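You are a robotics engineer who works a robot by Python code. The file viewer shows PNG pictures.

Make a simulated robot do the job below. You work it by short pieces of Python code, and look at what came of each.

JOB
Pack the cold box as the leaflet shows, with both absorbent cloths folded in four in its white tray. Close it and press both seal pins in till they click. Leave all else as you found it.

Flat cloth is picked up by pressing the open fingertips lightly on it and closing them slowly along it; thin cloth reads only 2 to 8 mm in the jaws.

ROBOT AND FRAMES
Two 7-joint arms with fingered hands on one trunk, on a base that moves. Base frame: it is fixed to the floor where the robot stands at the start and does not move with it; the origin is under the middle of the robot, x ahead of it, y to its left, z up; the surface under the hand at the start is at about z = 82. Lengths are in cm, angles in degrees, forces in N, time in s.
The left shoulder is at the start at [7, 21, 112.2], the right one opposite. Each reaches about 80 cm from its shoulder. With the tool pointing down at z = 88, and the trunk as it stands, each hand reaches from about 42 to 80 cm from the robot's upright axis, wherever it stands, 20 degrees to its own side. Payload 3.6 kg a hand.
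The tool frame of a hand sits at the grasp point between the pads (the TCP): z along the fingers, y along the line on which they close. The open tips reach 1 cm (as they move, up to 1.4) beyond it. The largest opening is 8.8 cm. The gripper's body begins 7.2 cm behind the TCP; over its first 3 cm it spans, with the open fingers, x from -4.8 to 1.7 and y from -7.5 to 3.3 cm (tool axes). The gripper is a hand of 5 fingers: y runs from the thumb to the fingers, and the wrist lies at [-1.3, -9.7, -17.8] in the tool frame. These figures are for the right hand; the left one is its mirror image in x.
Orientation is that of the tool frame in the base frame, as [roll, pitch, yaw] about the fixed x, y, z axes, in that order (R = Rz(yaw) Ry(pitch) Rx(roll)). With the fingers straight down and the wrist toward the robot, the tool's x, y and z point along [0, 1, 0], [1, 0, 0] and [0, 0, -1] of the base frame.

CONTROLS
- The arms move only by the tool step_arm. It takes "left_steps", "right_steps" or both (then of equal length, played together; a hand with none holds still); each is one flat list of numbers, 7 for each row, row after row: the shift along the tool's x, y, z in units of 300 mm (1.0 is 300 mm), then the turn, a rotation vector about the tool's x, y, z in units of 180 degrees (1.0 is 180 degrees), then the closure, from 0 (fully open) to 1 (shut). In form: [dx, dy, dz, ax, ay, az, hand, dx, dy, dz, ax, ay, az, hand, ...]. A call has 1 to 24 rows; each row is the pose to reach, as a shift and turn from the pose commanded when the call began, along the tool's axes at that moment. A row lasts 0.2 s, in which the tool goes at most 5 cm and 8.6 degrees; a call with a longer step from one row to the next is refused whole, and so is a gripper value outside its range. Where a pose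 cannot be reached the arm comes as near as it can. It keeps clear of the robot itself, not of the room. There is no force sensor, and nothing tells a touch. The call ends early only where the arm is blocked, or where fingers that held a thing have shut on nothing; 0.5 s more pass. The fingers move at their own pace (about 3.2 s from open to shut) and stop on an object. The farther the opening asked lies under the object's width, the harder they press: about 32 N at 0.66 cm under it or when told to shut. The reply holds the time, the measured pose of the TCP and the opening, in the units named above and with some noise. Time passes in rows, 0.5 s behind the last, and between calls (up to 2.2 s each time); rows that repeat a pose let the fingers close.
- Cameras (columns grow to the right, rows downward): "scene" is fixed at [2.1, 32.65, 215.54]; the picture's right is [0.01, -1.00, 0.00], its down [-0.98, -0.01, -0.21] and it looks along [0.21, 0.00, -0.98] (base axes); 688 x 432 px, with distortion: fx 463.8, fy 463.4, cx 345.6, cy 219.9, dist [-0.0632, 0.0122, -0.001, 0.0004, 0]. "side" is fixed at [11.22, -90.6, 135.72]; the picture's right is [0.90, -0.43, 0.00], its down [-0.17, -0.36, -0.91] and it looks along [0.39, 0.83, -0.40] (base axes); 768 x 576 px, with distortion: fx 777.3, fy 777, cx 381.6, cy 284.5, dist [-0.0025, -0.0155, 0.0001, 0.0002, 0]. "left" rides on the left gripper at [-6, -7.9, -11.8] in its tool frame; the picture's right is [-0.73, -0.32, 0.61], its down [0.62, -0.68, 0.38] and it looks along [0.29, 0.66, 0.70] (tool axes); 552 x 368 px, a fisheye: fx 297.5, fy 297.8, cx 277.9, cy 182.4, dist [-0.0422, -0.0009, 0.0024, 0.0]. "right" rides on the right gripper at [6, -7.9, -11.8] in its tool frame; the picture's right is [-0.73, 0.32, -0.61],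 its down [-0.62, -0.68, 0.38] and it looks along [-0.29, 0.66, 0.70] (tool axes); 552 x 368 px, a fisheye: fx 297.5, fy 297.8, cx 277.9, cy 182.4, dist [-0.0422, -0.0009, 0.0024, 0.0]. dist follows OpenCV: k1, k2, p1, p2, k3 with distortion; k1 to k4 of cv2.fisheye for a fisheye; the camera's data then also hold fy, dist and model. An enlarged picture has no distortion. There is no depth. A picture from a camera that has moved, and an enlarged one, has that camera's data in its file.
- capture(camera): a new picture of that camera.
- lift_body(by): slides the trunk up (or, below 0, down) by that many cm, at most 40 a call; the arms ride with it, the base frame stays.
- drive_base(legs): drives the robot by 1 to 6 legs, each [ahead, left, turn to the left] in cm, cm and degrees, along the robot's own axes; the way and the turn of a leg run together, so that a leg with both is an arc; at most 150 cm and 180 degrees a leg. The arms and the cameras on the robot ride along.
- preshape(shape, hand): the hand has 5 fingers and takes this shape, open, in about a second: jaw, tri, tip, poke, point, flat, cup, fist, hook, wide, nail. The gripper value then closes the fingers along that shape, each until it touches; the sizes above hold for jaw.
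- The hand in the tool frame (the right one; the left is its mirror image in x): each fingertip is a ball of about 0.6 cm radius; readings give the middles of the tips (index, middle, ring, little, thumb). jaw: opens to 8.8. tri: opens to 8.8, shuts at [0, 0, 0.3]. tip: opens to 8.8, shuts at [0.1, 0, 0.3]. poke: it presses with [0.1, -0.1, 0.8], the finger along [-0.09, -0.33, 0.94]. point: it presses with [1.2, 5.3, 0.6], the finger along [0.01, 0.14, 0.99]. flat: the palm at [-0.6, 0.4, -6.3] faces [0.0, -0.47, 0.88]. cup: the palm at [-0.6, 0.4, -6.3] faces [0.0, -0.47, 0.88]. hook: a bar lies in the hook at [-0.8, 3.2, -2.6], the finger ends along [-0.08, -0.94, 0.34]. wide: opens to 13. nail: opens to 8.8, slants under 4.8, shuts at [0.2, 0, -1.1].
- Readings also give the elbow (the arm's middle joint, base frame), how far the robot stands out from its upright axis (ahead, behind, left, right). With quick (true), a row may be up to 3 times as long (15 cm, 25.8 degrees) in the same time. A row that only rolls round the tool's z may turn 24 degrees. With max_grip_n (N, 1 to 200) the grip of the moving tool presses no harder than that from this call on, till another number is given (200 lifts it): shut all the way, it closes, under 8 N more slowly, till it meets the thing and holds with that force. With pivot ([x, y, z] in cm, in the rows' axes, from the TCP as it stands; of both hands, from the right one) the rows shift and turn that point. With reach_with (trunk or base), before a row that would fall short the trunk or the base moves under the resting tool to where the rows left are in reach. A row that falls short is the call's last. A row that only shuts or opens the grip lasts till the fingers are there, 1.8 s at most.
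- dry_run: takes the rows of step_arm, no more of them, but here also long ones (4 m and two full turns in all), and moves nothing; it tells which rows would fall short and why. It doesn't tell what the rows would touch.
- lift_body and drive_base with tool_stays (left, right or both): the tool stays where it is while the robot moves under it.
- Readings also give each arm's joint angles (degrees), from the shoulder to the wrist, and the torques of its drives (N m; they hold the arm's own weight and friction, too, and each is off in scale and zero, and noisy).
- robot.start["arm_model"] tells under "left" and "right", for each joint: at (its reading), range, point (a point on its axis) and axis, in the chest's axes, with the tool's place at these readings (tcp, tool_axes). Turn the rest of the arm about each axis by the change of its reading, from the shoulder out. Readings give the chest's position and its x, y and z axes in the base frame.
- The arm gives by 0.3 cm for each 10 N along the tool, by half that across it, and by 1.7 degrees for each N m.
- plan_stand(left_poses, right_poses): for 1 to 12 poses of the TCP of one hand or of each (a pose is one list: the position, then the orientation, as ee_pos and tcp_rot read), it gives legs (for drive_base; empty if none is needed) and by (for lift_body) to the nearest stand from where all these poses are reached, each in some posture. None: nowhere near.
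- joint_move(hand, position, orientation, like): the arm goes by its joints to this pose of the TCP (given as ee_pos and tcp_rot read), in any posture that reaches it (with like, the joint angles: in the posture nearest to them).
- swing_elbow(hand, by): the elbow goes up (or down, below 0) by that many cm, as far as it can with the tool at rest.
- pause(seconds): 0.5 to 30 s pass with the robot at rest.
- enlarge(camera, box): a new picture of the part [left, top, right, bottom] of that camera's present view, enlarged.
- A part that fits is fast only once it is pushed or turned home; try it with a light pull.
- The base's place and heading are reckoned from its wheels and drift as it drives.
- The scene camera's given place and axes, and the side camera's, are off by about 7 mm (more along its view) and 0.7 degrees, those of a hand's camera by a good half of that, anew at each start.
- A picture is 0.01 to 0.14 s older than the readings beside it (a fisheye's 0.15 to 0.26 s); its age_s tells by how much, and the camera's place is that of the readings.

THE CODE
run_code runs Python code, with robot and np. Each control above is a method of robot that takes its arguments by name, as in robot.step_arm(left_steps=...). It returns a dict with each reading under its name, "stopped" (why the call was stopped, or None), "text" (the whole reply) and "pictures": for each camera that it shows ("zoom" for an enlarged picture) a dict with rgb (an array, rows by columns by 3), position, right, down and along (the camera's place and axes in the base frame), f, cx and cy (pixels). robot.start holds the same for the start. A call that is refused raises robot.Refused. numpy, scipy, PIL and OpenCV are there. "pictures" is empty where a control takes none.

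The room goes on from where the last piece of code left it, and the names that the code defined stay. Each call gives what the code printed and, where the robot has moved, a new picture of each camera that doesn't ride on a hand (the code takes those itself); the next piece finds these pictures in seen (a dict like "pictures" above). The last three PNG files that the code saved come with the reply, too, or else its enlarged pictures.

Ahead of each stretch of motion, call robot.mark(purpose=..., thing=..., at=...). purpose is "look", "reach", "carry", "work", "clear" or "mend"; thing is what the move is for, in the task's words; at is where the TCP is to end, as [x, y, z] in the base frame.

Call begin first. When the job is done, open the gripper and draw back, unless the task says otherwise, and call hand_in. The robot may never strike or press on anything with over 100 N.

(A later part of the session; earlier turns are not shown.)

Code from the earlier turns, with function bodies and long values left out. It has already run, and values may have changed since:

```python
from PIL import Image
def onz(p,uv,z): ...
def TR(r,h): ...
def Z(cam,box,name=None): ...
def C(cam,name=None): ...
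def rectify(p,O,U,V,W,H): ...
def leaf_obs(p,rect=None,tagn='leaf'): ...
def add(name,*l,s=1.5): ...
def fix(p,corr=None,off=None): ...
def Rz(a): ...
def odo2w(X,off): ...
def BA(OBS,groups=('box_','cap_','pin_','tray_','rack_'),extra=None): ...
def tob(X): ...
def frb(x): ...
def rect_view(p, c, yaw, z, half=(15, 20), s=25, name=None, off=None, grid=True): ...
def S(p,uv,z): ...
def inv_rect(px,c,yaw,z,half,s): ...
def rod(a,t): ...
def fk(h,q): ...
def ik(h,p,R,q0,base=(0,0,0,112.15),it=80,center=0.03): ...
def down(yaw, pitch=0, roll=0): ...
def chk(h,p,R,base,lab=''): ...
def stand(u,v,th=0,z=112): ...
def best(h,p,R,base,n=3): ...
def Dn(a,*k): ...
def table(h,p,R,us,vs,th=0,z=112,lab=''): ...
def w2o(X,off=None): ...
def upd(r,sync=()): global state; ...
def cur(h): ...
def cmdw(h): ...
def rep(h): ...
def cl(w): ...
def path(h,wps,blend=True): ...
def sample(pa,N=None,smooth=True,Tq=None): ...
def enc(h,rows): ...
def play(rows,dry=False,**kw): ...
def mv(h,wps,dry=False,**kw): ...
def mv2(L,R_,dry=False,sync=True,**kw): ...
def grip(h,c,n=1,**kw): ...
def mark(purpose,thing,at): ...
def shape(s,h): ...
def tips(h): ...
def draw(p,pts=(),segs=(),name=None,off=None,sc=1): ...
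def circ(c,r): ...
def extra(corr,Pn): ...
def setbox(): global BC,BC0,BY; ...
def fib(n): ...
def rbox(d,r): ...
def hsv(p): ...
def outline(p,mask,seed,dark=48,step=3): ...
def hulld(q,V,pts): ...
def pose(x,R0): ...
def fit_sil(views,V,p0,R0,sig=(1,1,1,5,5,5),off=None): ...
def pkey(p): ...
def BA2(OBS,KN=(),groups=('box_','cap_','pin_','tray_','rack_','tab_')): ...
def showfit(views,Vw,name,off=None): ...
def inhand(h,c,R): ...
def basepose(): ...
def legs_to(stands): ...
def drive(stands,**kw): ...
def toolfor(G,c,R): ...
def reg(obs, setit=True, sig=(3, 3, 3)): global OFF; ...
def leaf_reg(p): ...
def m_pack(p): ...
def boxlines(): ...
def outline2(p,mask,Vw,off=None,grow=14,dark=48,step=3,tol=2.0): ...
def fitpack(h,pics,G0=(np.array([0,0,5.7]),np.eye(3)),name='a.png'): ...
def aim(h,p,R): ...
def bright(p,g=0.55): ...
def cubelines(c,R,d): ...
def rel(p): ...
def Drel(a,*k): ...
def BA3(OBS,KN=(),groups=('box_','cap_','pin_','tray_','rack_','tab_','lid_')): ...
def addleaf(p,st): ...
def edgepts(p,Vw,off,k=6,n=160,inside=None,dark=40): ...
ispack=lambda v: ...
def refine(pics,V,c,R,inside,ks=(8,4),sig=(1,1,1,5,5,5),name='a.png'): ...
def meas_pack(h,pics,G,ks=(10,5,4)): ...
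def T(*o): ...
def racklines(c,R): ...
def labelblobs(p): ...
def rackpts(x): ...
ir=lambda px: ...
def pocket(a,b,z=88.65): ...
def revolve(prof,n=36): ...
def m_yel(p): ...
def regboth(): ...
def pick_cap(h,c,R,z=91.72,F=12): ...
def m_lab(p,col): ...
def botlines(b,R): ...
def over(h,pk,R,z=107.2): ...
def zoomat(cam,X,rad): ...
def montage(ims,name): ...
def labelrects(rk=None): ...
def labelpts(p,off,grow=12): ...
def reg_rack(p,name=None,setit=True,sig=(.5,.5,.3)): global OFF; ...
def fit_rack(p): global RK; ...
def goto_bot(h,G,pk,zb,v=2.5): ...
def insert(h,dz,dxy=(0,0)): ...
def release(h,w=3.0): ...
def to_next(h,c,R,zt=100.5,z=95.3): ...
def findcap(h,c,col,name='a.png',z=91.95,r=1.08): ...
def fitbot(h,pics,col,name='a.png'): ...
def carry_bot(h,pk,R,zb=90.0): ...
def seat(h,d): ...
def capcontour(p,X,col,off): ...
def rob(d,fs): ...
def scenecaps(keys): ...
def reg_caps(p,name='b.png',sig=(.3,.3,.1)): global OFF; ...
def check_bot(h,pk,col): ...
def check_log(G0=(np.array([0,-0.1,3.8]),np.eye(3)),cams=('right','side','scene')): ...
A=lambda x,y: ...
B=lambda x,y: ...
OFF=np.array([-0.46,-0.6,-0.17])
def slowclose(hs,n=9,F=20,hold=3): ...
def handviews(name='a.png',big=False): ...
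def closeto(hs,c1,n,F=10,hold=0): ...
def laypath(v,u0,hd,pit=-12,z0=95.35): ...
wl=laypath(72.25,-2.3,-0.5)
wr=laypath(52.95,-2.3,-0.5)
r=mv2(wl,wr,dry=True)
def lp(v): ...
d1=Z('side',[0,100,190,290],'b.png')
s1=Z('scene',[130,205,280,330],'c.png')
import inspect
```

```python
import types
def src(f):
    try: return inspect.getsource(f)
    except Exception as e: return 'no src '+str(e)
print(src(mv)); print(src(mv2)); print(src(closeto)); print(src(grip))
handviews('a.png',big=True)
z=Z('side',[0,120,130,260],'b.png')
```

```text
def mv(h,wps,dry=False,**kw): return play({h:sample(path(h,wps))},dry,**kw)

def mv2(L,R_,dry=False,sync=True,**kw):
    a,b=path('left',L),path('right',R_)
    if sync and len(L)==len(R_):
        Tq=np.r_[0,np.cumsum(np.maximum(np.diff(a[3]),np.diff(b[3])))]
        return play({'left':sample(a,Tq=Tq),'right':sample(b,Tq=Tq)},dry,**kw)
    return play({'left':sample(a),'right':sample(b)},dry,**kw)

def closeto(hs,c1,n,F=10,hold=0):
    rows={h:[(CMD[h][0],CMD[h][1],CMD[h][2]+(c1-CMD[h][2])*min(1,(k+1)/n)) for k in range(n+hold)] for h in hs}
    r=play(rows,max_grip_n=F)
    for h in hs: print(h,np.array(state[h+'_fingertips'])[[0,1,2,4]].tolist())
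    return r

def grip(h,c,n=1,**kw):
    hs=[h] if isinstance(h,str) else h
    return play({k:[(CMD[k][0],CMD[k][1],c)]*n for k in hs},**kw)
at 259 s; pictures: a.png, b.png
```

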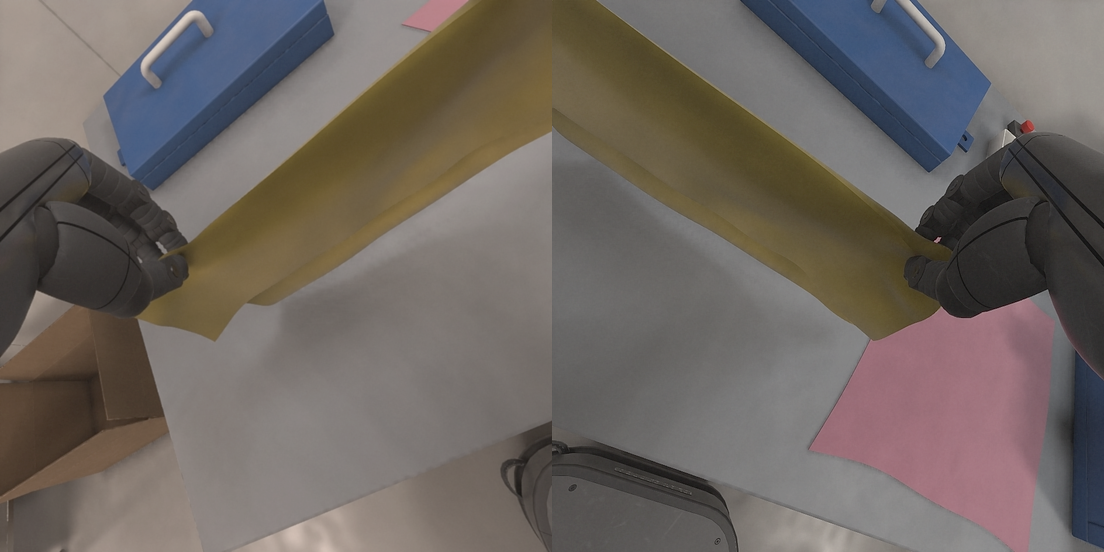

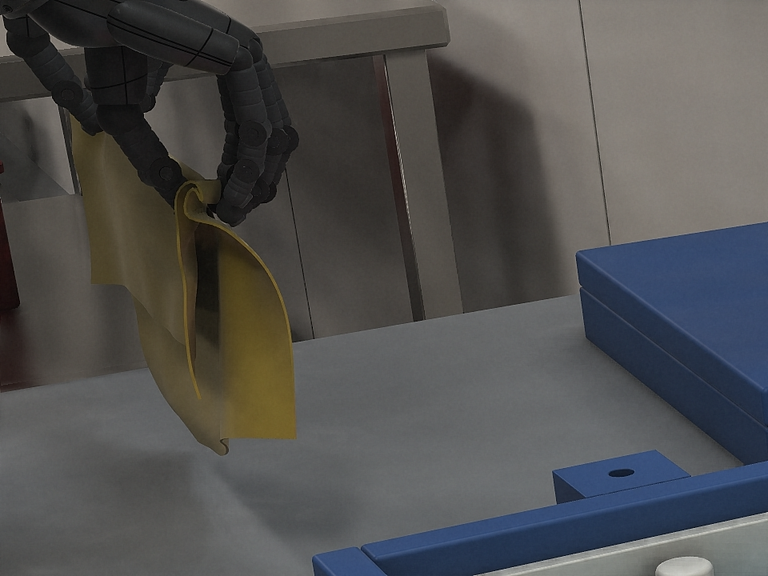

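```python
def both(u,dv,z,pitch=0,c=None,sp=2.0,vl=72.2,vr=52.9,hd=-0.5):
    return (frb([u,vl+dv,z]),Dn(hd,pitch),c,sp),(frb([u,vr+dv,z]),Dn(hd,pitch),c,sp)
W=[both(-5,0,95.5,sp=3),both(-2,3,93.6),both(1.5,5.5,92.0)]
L=[w[0] for w in W]; R_=[w[1] for w in W]
mark('work','yellow cloth',frb([1.5,58.4,92]))
mv2(L,R_,dry=True)
r=mv2(L,R_)
handviews('a.png',big=True)
z=Z('side',[0,130,130,270],'b.png')
z=Z('scene',[120,200,290,320],'c.png')
```

```text
7 rows; every row is in reach
left fingertips at the last pose, as now bent (base frame): [[17.7, 85.5, 91.7], [17.4, 87.0, 91.8], [16.9, 88.3, 91.9], [16.9, 89.7, 93.0], [16.5, 85.8, 92.0]]
right fingertips at the last pose, as now bent (base frame): [[21.1, 67.7, 91.7], [21.5, 66.4, 91.7], [21.3, 64.9, 92.0], [21.7, 63.7, 93.0], [19.8, 67.1, 91.9]]
left box [ 1.55 77.55 91.98] err [ 0.08 -0.14 -0.02] [ 0.02 -0.1   0.03] w 0.79 q [ 104.   66. -122.  116.   50.  -49.   67.] elb [-29.  98. 120.] t 261.0 chestz 118.0
right box [ 1.48 58.41 91.98] err [-0.02  0.01 -0.02] [ 0.   -0.    0.03] w 0.97 q [ 102.   -1. -119.   92.   62.  -66.  106.] elb [-12.  32. 123.] t 261.0 chestz 118.0
at 261 s; pictures: scene, side, a.png, b.png, c.png
```

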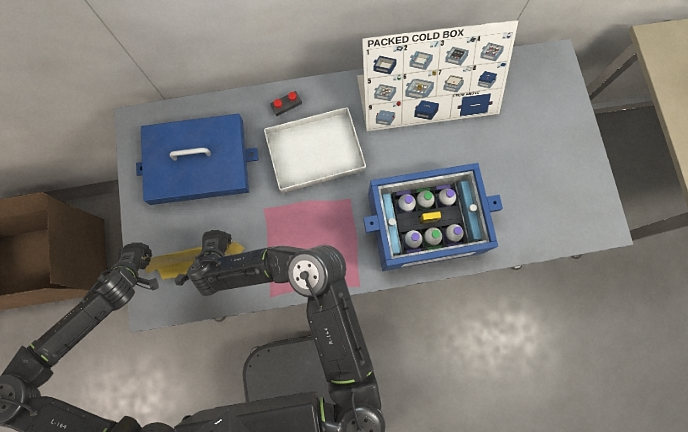

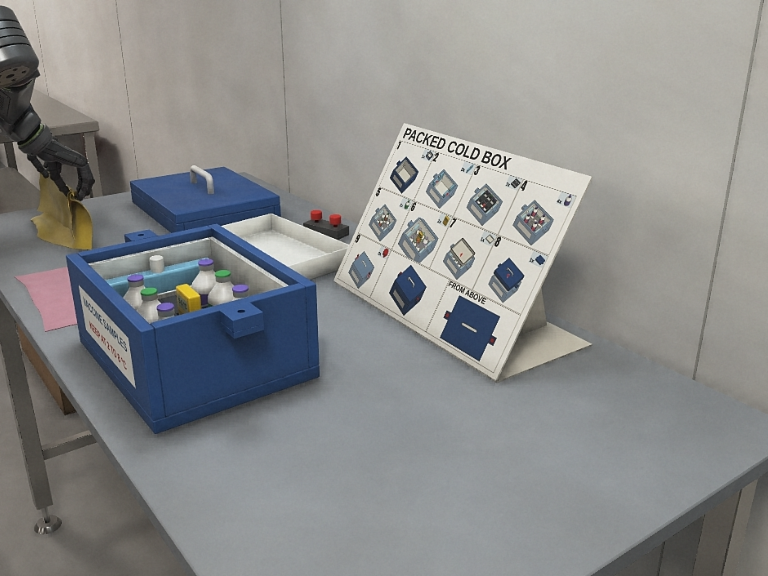

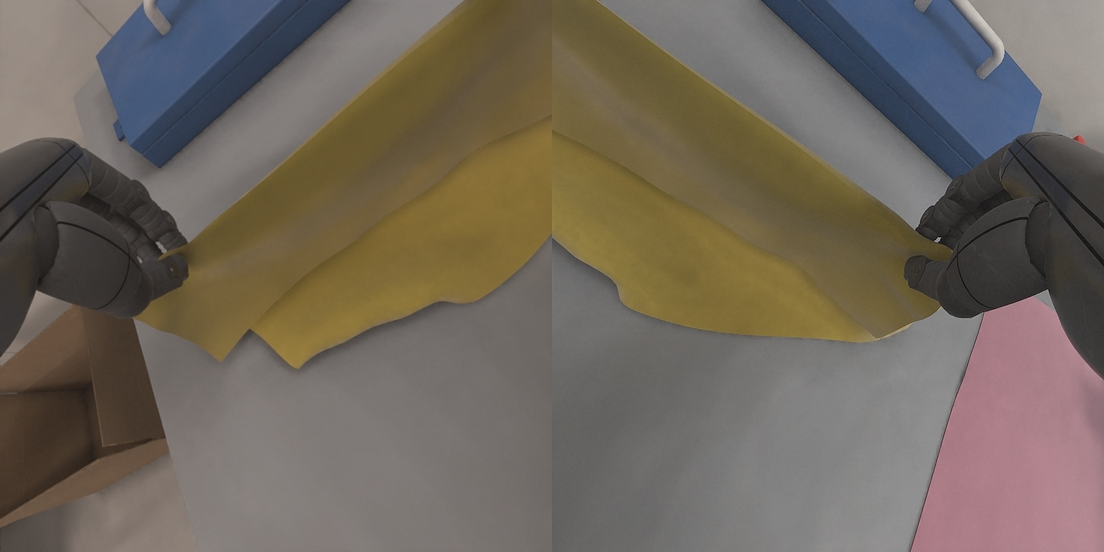

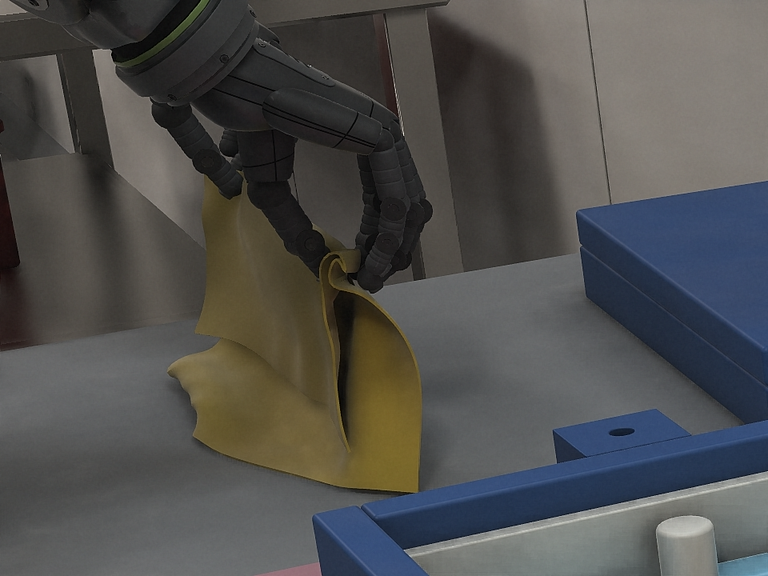

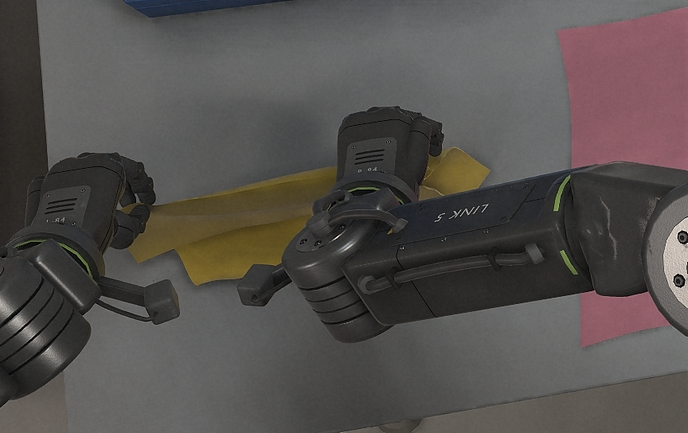

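```python
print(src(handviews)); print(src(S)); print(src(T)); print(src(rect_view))
pl=C('left'); pr=C('right')
fl=fix(pl,off=OFF); fr_=fix(pr,off=OFF)
def tb(x): return np.round(tob(x),1)
Image.fromarray(bright(pl) if not isinstance(bright(pl),dict) else bright(pl)['rgb']).resize((1104,736)).save('a.png')
Image.fromarray(bright(pr) if not isinstance(bright(pr),dict) else bright(pr)['rgb']).resize((1104,736)).save('b.png')
```

```text
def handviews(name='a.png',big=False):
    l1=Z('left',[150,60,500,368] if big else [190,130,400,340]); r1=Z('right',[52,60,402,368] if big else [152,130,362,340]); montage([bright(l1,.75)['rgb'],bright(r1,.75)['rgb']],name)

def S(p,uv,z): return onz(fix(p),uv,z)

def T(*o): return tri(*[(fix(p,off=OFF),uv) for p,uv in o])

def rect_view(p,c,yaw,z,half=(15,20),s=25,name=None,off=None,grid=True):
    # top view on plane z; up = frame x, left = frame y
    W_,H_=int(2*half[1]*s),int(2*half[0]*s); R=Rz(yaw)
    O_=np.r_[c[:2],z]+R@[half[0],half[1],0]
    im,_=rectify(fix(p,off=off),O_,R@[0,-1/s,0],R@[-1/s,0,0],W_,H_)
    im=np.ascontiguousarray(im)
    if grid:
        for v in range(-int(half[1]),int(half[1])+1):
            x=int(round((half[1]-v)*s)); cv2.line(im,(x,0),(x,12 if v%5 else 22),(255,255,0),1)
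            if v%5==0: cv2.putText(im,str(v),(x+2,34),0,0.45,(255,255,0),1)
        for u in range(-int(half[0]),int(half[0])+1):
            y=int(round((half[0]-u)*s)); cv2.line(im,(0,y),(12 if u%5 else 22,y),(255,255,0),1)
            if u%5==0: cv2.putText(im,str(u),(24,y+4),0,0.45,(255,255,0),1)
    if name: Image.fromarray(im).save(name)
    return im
at 261 s; pictures: a.png, b.png
```

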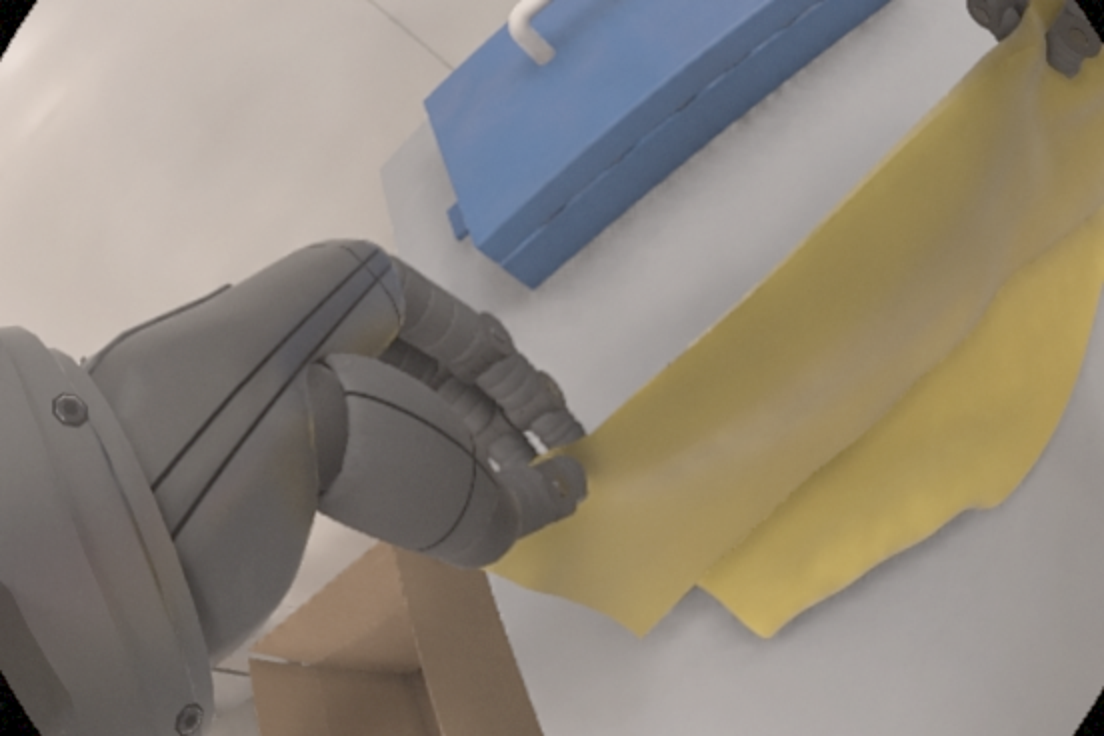

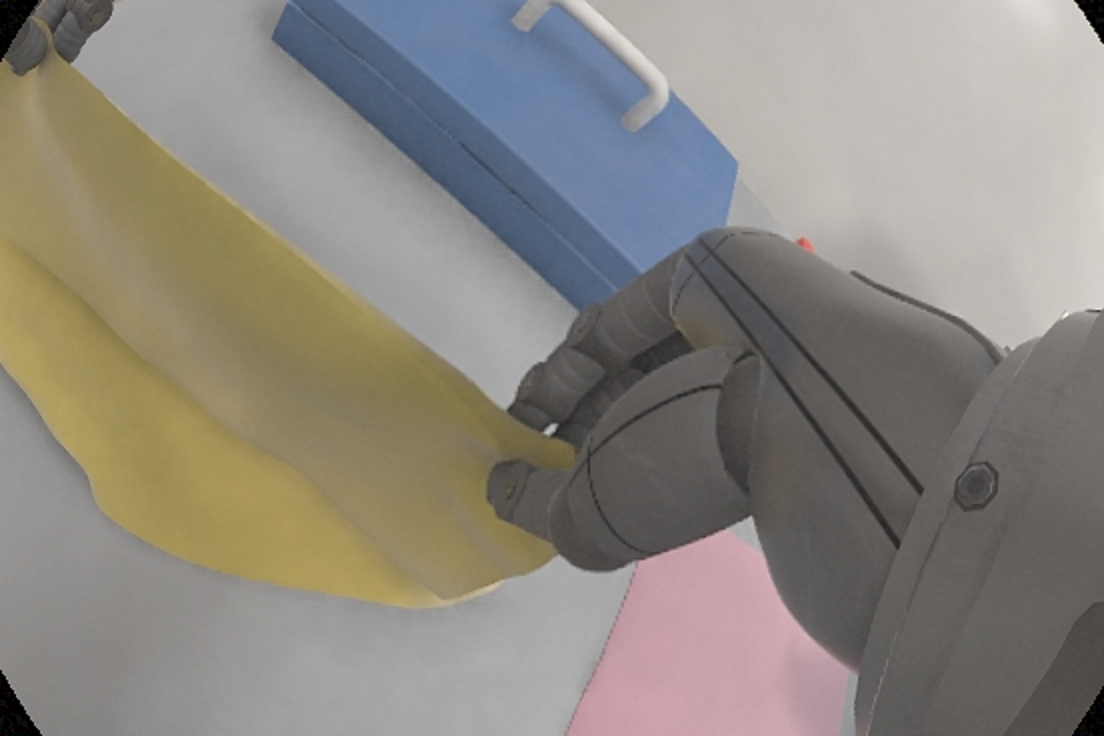

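```python
for uv in [(766,637),(880,565),(970,510),(1000,505),(1060,410),(1100,290)]:
    print('L long hem',tb(onz(fl,(uv[0]/2,uv[1]/2),82.4)))
for uv in [(0,365),(85,470),(100,510),(230,575),(400,607),(480,595)]:
    print('R long hem',tb(onz(fr_,(uv[0]/2,uv[1]/2),82.4)))
ps=Z('side',[0,130,130,270]); pc=Z('scene',[120,200,290,320])
print('short L corner',tb(T((pl,(320,318)),(ps,(195,332)))), tb(T((pl,(320,318)),(pc,(140,262)))))
print('long L corner',tb(T((pl,(383,318)),(ps,(168,372)))), tb(T((pl,(383,318)),(pc,(195,286)))))
print('long R corner',tb(S(ps,(417,491),82.2)))
print('hem pts',tb(S(ps,(193,435),82.2)),tb(S(ps,(340,485),82.2)))
```

```text
L long hem [-3.5 77.4 82.4]
L long hem [-3.7 72.5 82.4]
L long hem [-4.2 68.8 82.4]
L long hem [-4.8 67.8 82.4]
L long hem [-3.9 63.8 82.4]
L long hem [-1.9 58.9 82.4]
R long hem [-3.6 74.4 82.4]
R long hem [-4.  69.  82.4]
R long hem [-4.7 67.7 82.4]
R long hem [-3.6 62.6 82.4]
R long hem [-1.  56.5 82.4]
R long hem [ 1.2 53.6 82.4]
Traceback (most recent call last):
  File "code108", line 6, in <module>
    print('short L corner',tb(T((pl,(320,318)),(ps,(195,332)))), tb(T((pl,(320,318)),(pc,(140,262)))))
                           ~~^^^^^^^^^^^^^^^^^^^^^^^^^^^^^^^^^^
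  File "code107", line 4, in tb
    def tb(x): return np.round(tob(x),1)
                               ~~~^^^
  File "code14", line 4, in tob
    def tob(X): return (np.array(X,float)-BC0)@Rz(BY)
                        ~~~~~~~~^^^^^^^^^
ValueError: setting an array element with a sequence. The requested array has an inhomogeneous shape after 1 dimensions. The detected shape was (2,) + inhomogeneous part.
at 261 s; pictures: 464_zoom.png, 465_zoom.png
```

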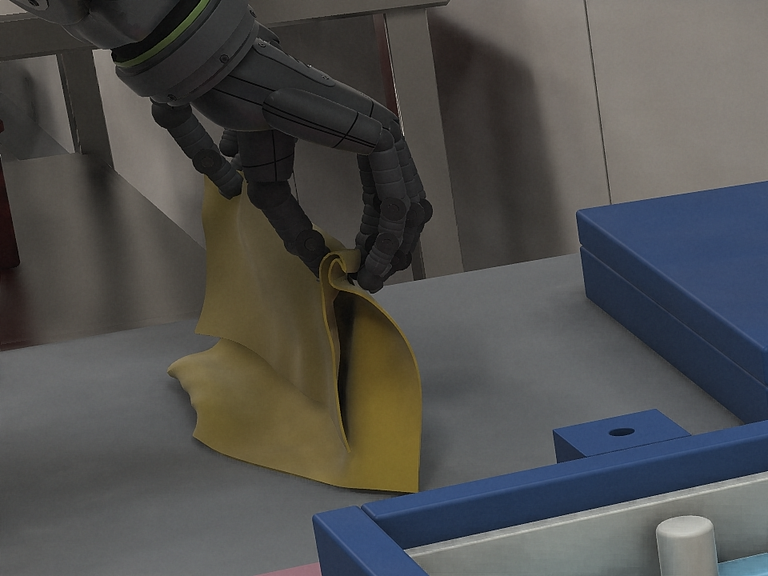

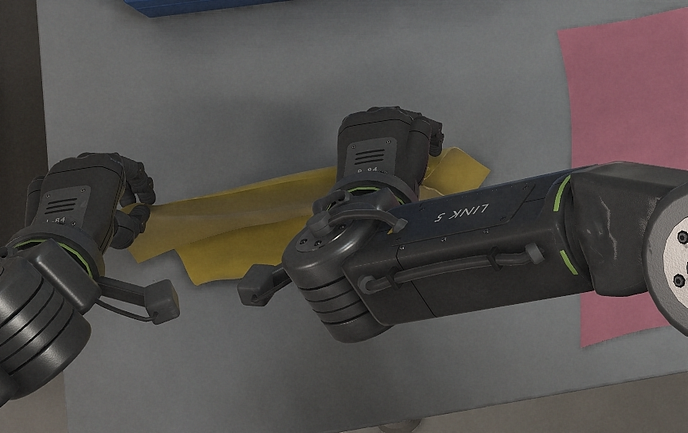

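```python
def TT(*o):
    r=T(*o); return tb(r[0]), np.round(r[1],2)
print('short L corner',TT((pl,(320,318)),(ps,(195,332))), TT((pl,(320,318)),(pc,(140,262))))
print('long L corner',TT((pl,(383,318)),(ps,(168,372))), TT((pl,(383,318)),(pc,(195,286))))
print('short R corner',TT((pr,(222,300)),(ps,(350,452))))
print('long R corner',tb(S(ps,(417,491),82.2)))
print('hem pts',tb(S(ps,(193,435),82.2)),tb(S(ps,(340,485),82.2)))
```

```text
short L corner (array([-1.1, 81.6, 83.3]), array([0.05, 0.05])) (array([-1.1, 81.6, 83.4]), array([0.09, 0.09]))
long L corner (array([-3.6, 77.3, 82.7]), array([0.06, 0.06])) (array([-4.4, 75.9, 87.8]), array([0.08, 0.08]))
short R corner (array([-0.3, 55.6, 84. ]), array([0.09, 0.09]))
long R corner [ 1.7 53.3 82.2]
hem pts [-4.8 67.8 82.2] [-1.  56.3 82.2]
at 261 s; pictures: none, as the robot has not moved
```

```python
W=[both(5,5.3,91.9),both(7.8,4.5,91.8)]
L=[w[0] for w in W]; R_=[w[1] for w in W]
mark('work','yellow cloth',frb([7.8,57.4,91.8]))
r=mv2(L,R_)
pl=C('left'); pr=C('right')
fl=fix(pl,off=OFF); fr_=fix(pr,off=OFF)
montage([np.array(Image.fromarray(bright(pl)['rgb']).resize((772,515))),np.array(Image.fromarray(bright(pr)['rgb']).resize((772,515)))],'a.png')
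ps=Z('side',[0,130,130,270],'b.png')
pc=Z('scene',[120,200,290,320],'c.png')
```

```text
left box [ 7.8  76.63 91.82] err [ 0.01 -0.07  0.02] [ 0.02 -0.1   0.03] w 0.79 q [ 102.   56. -122.  101.   57.  -44.   63.] elb [-24.  94. 121.] t 262.7 chestz 117.92
right box [ 7.77 57.43 91.83] err [-0.03  0.02  0.03] [ 0.   -0.    0.13] w 0.97 q [  98.   -0. -116.   78.   63.  -62.   93.] elb [-12.  31. 121.] t 262.7 chestz 117.92
at 263 s; pictures: scene, side, a.png, b.png, c.png
```

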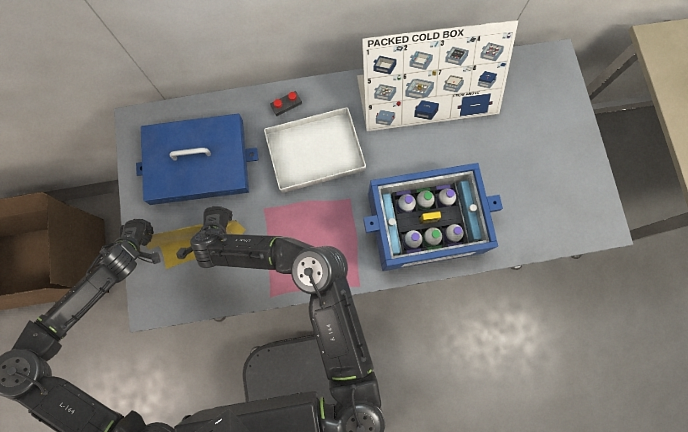

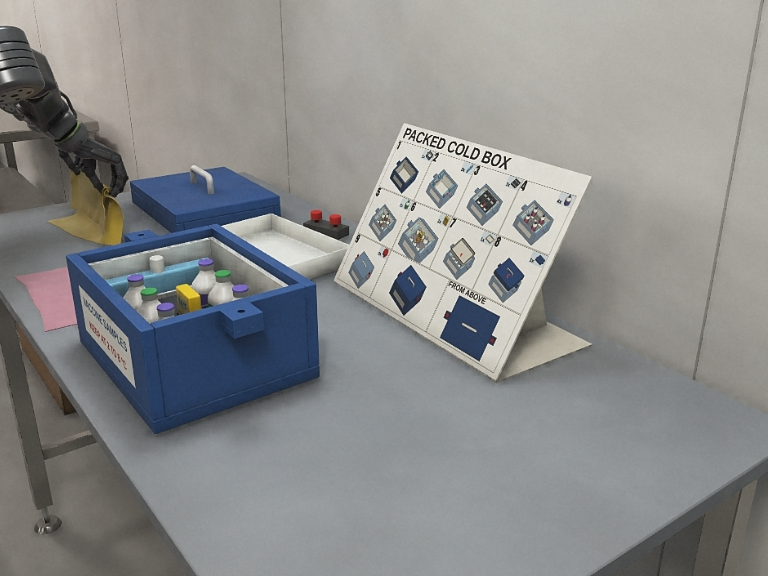

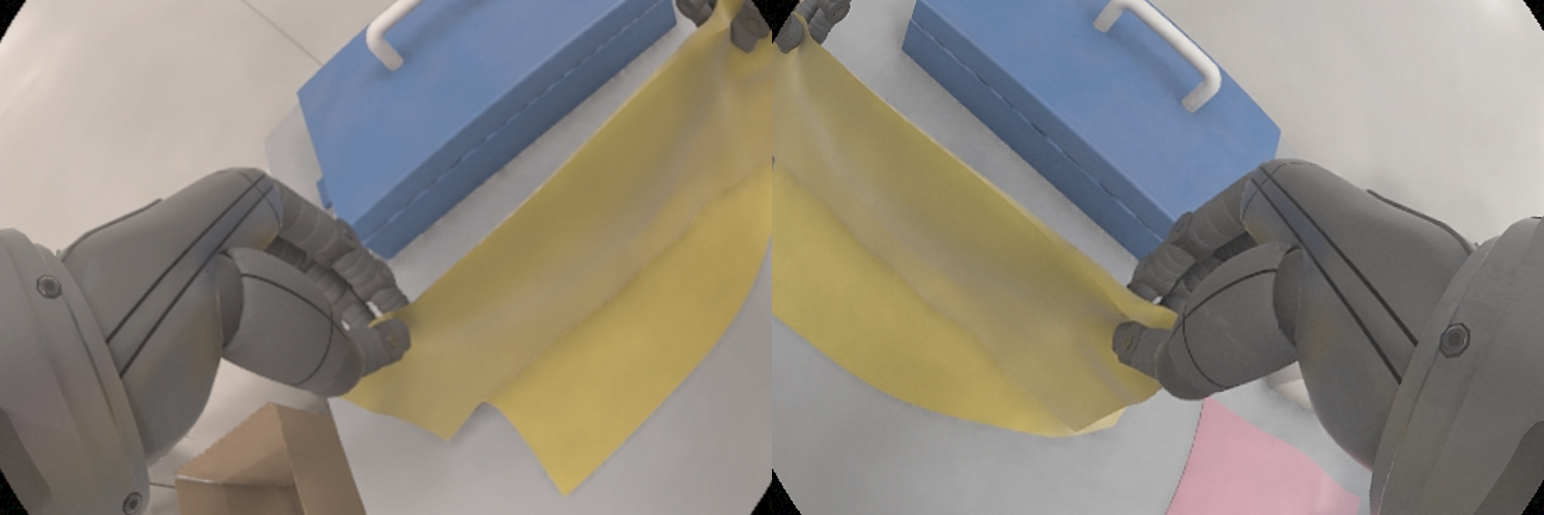

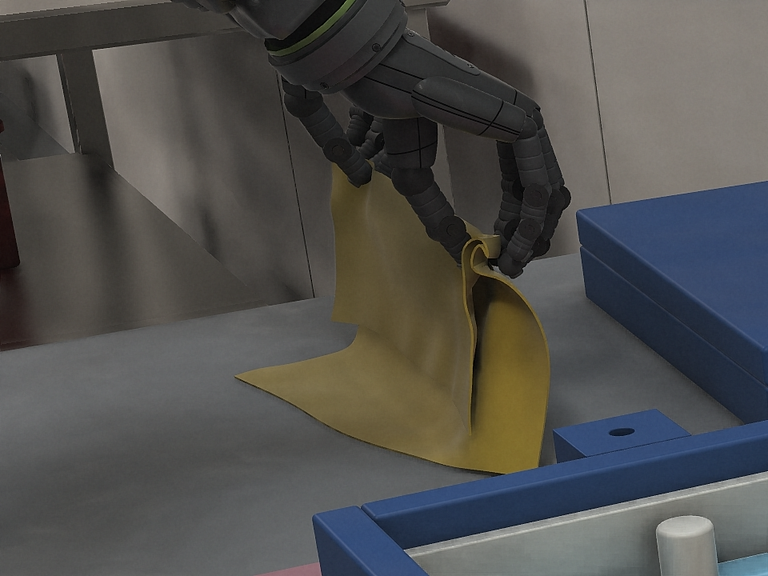

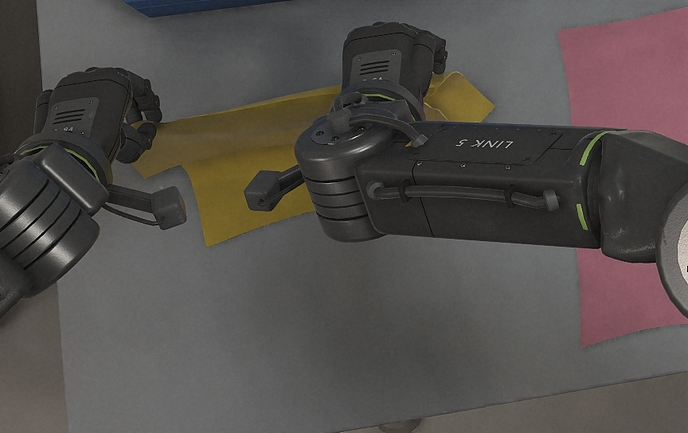

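```python
k=552/772
print('short L corner',TT((pl,(448*k,440*k)),(ps,(332,319))))
print('long L corner',tb(onz(fl,(567*k,495*k),82.2)),tb(S(ps,(235,376),82.2)),tb(S(pc,(206,247),82.2)))
print('short R corner',TT((pr,((1078-772)*k,431*k)),(ps,(470,437))))
for uv in [(772,320),(880,388),(980,422),(1060,436),(1115,425)]:
    print('R long hem',tb(onz(fr_,((uv[0]-772)*k,uv[1]*k),82.2)))
for uv in [(340,430),(430,460),(505,473),(538,467)]: print(tb(S(ps,uv,82.2)))
print(tb(S(pc,(311,210),82.2)))
Z('side',[70,170,140,255],'a.png')
```

```text
short L corner (array([ 5.6, 80.5, 83. ]), array([0.1, 0.1]))
long L corner [-0.6 76.2 82.2] [-0.7 76.  82.2] [-0.7 76.8 82.2]
short R corner (array([ 5.1, 54.7, 83.9]), array([0.2, 0.2]))
R long hem [ 0.3 71.  82.2]
R long hem [ 1.6 64.2 82.2]
R long hem [ 3.3 59.  82.2]
R long hem [ 5.  54.7 82.2]
R long hem [ 7.3 51.9 82.2]
[ 1.3 64.2 82.2]
[ 3.6 57.2 82.2]
[ 5.9 53.3 82.2]
[ 7.5 53.2 82.2]
[ 0.9 68.1 82.2]
at 263 s; pictures: a.png
```

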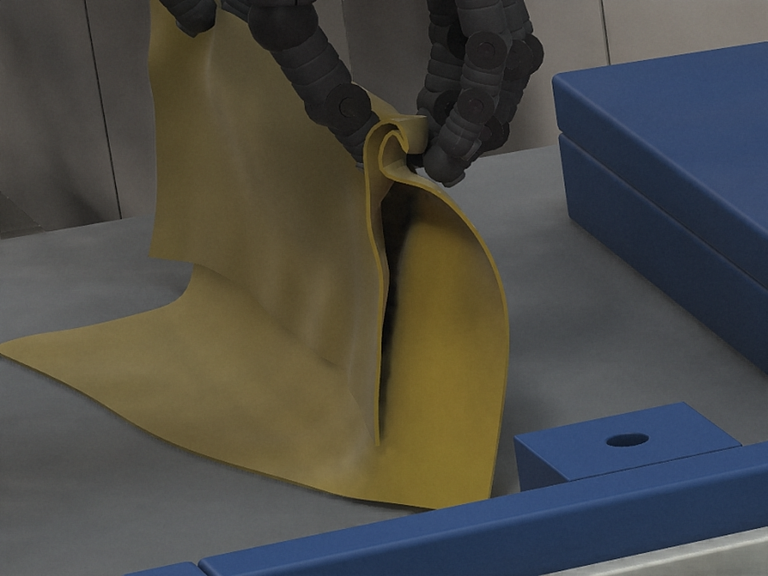

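```python
def pair(mu,mv_,z,th,pitch=0,c=None,sp=2.0,d=19.3,dz=0):
    t=np.radians(th); e=np.array([-np.sin(t),np.cos(t)])*d/2
    return (frb([mu+e[0],mv_+e[1],z+dz/2]),Dn(th-0.5,pitch),c,sp),(frb([mu-e[0],mv_-e[1],z-dz/2]),Dn(th-0.5,pitch),c,sp)
def go2(W,dry=False,**kw):
    return mv2([w[0] for w in W],[w[1] for w in W],dry=dry,**kw)
def look4():
    global pl,pr,fl,fr_,ps,pc
    pl=C('left'); pr=C('right')
    fl=fix(pl,off=OFF); fr_=fix(pr,off=OFF)
    montage([np.array(Image.fromarray(bright(pl)['rgb']).resize((772,515))),np.array(Image.fromarray(bright(pr)['rgb']).resize((772,515)))],'a.png')
    ps=Z('side',[0,130,130,270],'b.png')
    pc=Z('scene',[120,200,290,320],'c.png')
W=[pair(4.5,64.0,91.4,10.5,sp=1.8)]
mark('work','yellow cloth',W[-1][1][0])
go2(W,dry=True)
r=go2(W)
look4()
```

```text
5 rows; every row is in reach
left fingertips at the last pose, as now bent (base frame): [[19.8, 81.8, 91.1], [19.3, 83.2, 91.2], [18.5, 84.4, 91.3], [18.2, 85.7, 92.4], [18.6, 81.9, 91.4]]
right fingertips at the last pose, as now bent (base frame): [[26.4, 64.9, 91.1], [27.0, 63.7, 91.1], [27.1, 62.2, 91.4], [27.7, 61.0, 92.4], [25.2, 64.1, 91.3]]
left box [ 2.77 73.37 91.41] err [ 0.05 -0.11  0.01] [-0.13  0.06 -0.07] w 0.79 q [ 100.   56. -119.  115.   46.  -60.   85.] elb [-24.  95. 120.] t 264.6 chestz 117.92
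right box [ 6.27 54.53 91.36] err [ 0.01  0.02 -0.04] [-0.15 -0.16  0.13] w 0.97 q [  99.    8. -117.   89.   58.  -56.   88.] elb [-12.  27. 121.] t 264.6 chestz 117.92
at 265 s; pictures: scene, side, a.png, b.png, c.png
```

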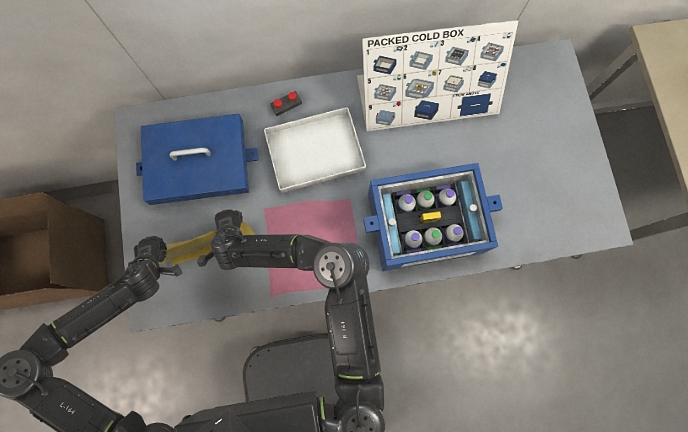

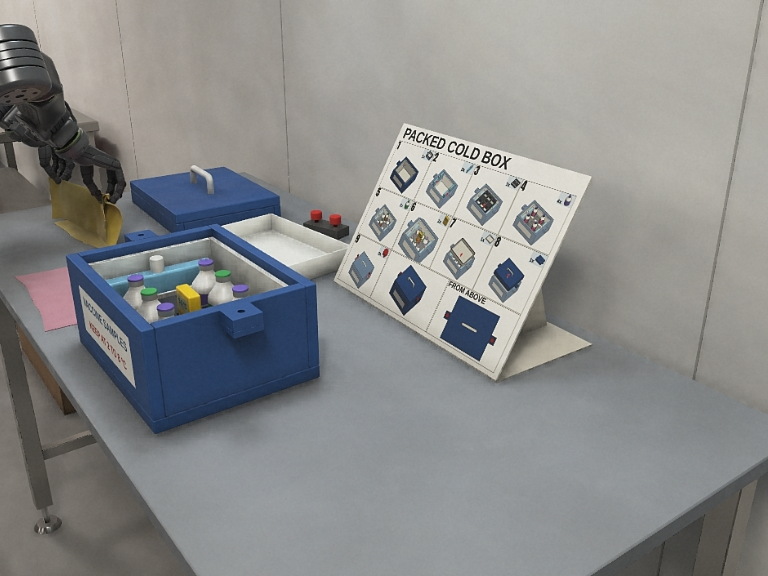

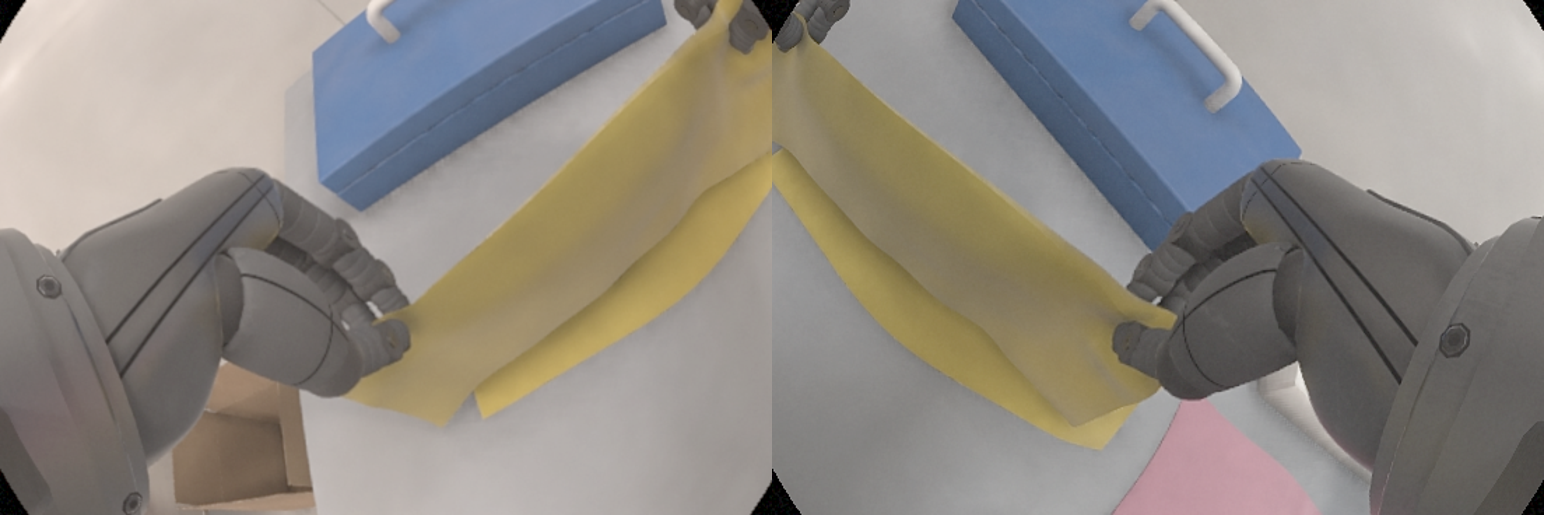

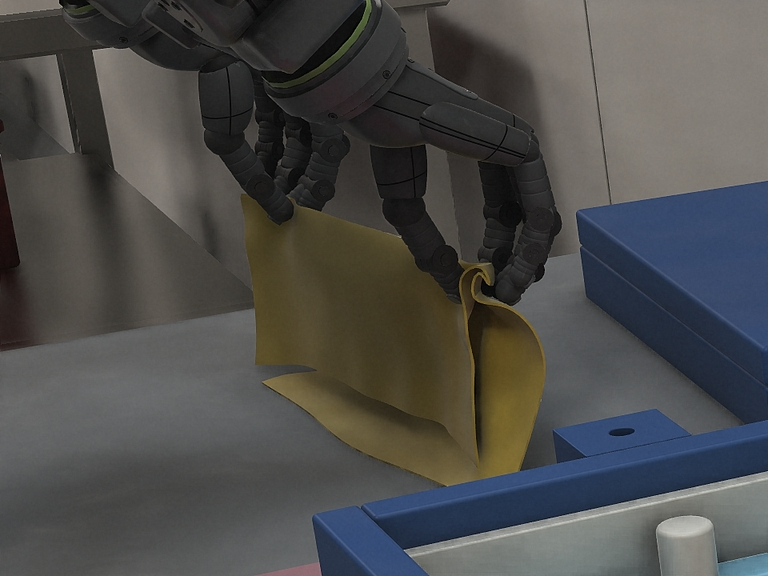

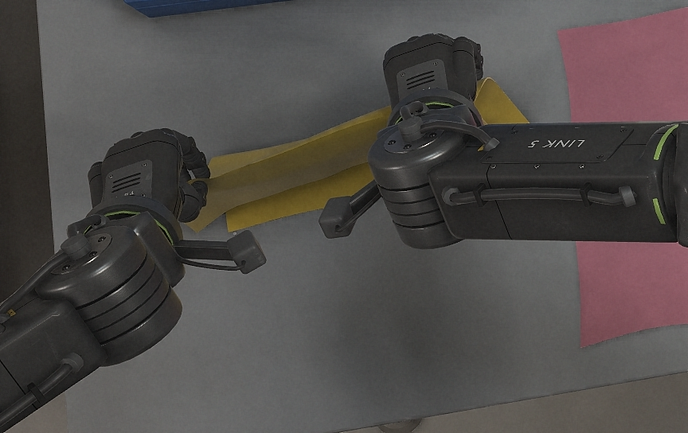

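```python
print('short L corner',TT((pl,(443*k,427*k)),(ps,(256,364))))
print('long L corner',tb(onz(fl,(484*k,418*k),82.2)),tb(S(ps,(262,381),82.2)))
print('short R corner',TT((pr,((1076-772)*k,426*k)),(ps,(479,461))))
for uv in [(772,180),(880,325),(980,392),(1102,450)]:
    print('R long hem',tb(onz(fr_,((uv[0]-772)*k,uv[1]*k),82.2)))
print('short mid',tb(onz(fr_,((980-772)*k,327*k),83.3)),tb(onz(fr_,((880-772)*k,245*k),83.0)))
```

```text
short L corner (array([ 0.7, 77. , 82.3]), array([0., 0.]))
long L corner [ 0.3 74.5 82.2] [ 0.2 74.4 82.2]
short R corner (array([ 4.4, 51.6, 83.7]), array([0.05, 0.05]))
R long hem [ 0.5 72.9 82.2]
R long hem [ 1.2 62.2 82.2]
R long hem [ 2.7 56.3 82.2]
R long hem [ 4.9 49.  82.2]
short mid [ 4.9 58.5 83.3] [ 3.7 65.2 83. ]
at 265 s; pictures: none, as the robot has not moved
```

```python
th=10.0; t=np.radians(th); ef=np.array([np.cos(t),np.sin(t)]); m0=np.array([4.2,62.2])
W=[pair(*m0,90.8,th,sp=1.5,dz=0.8)]
for f,z in [(0.6,89.9),(2.5,88.7),(4.3,86.8),(5.5,84.6)]:
    W.append(pair(*(m0+f*ef),z,th,sp=1.5,dz=0.5 if z>86 else 0))
mark('work','yellow cloth',W[-1][1][0])
go2(W,dry=True)
r=go2(W)
look4()
```

```text
9 rows; every row is in reach
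left fingertips at the last pose, as now bent (base frame): [[25.1, 82.0, 84.3], [24.5, 83.4, 84.4], [23.8, 84.6, 84.5], [23.5, 85.9, 85.6], [23.8, 82.0, 84.6]]
right fingertips at the last pose, as now bent (base frame): [[31.5, 65.0, 84.3], [32.2, 63.8, 84.3], [32.2, 62.3, 84.6], [32.8, 61.1, 85.6], [30.4, 64.2, 84.5]]
left box [ 7.97 72.51 84.63] err [ 0.05 -0.14  0.03] [-0.1   0.28 -0.07] w 0.79 q [  90.   46. -119.   97.   43.  -50.   87.] elb [-20.  91. 117.] t 267.1 chestz 118.13
right box [11.29 53.66 84.58] err [-0.01  0.01 -0.02] [ 0.26 -0.12  0.13] w 0.97 q [  87.    5. -116.   70.   55.  -48.   79.] elb [-12.  29. 115.] t 267.1 chestz 118.13
at 267 s; pictures: scene, side, a.png, b.png, c.png
```

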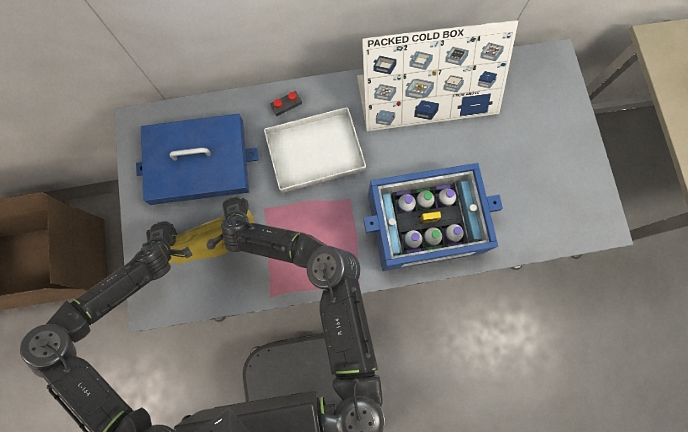

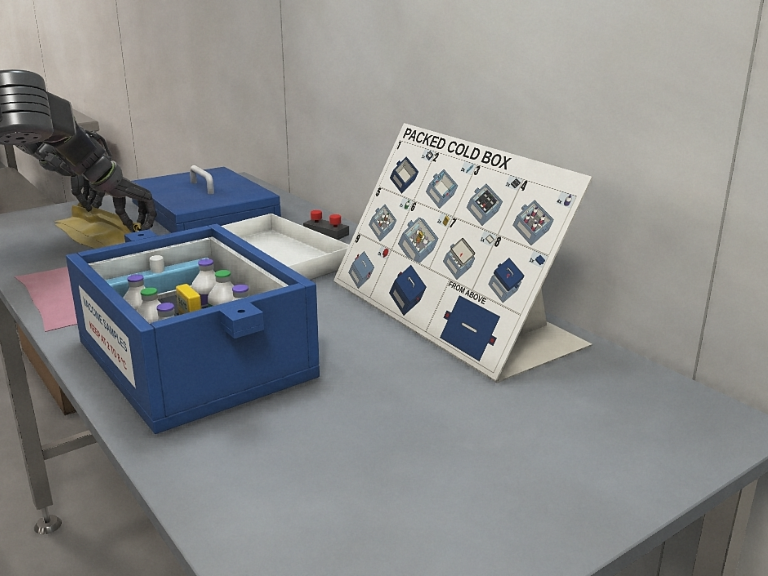

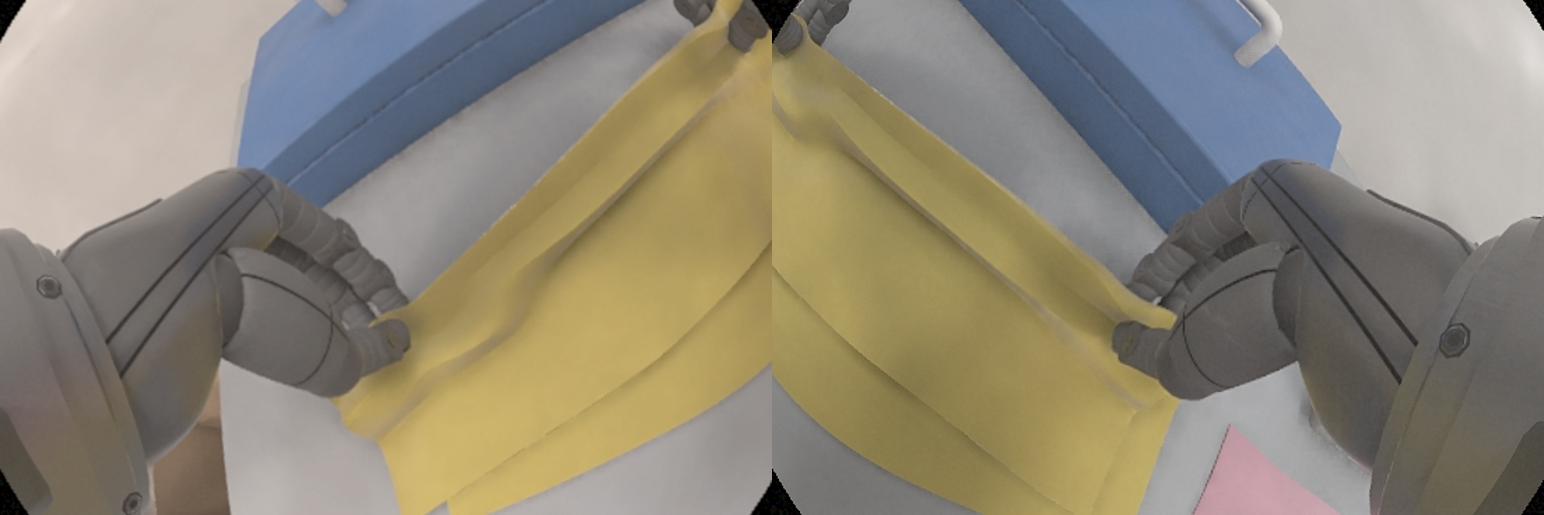

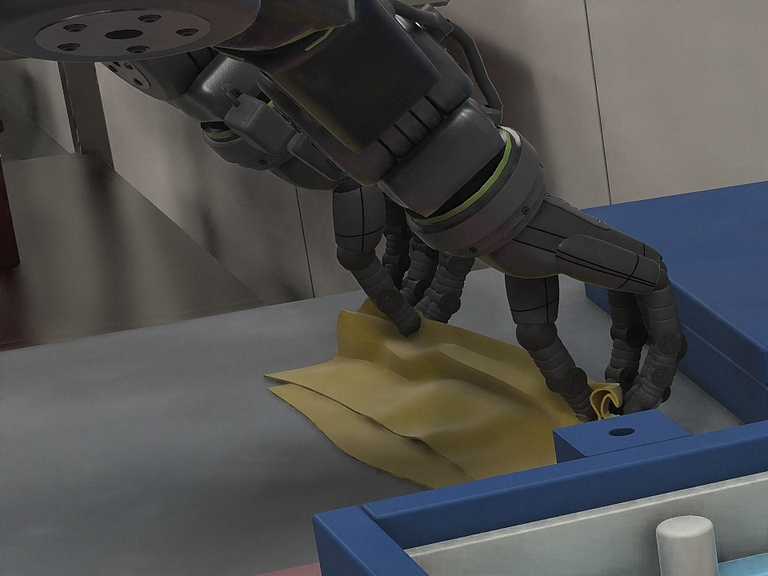

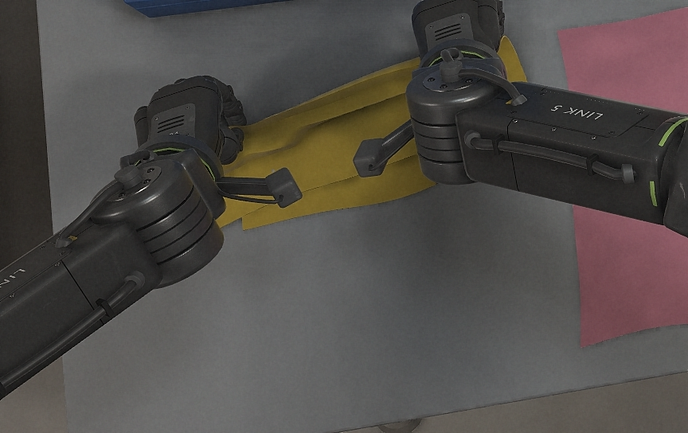

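```python
mark('clear','yellow cloth',pair(*(m0+4*ef),94,th)[1][0])
W=[pair(*(m0+5.7*ef),84.4,th,c=cl(5.0),sp=2)]
r=go2(W,max_grip_n=8)
W=[pair(*(m0+5.5*ef),88,th,c=cl(6.0),sp=2.5),pair(*(m0+2*ef),95,th,c=cl(7.4),sp=3.5)]
r=go2(W)
look4()
```

```text
left box [ 8.17 72.59 84.43] err [ 0.05 -0.1   0.03] [-0.1   0.28 -0.07] w 4.39 q [  90.   45. -119.   96.   43.  -50.   86.] elb [-20.  91. 117.] t 267.9 chestz 118.13
right box [11.5  53.68 84.39] err [ 0.01 -0.   -0.01] [ 0.26 -0.12  0.13] w 4.46 q [  86.    5. -116.   69.   55.  -48.   79.] elb [-12.  29. 115.] t 267.9 chestz 118.13
left box [ 4.54 71.9  95.03] err [ 0.07 -0.14  0.03] [-0.09 -0.03 -0.07] w 7.34 q [ 105.   53. -118.  113.   53.  -61.   83.] elb [-23.  93. 122.] t 269.6 chestz 118.08
right box [ 7.92 53.07 95.01] err [0.07 0.03 0.01] [ 0.26 -0.12  0.03] w 7.16 q [ 100.   12. -112.   88.   61.  -58.   81.] elb [-12.  25. 122.] t 269.6 chestz 118.08
at 270 s; pictures: scene, side, a.png, b.png, c.png
```

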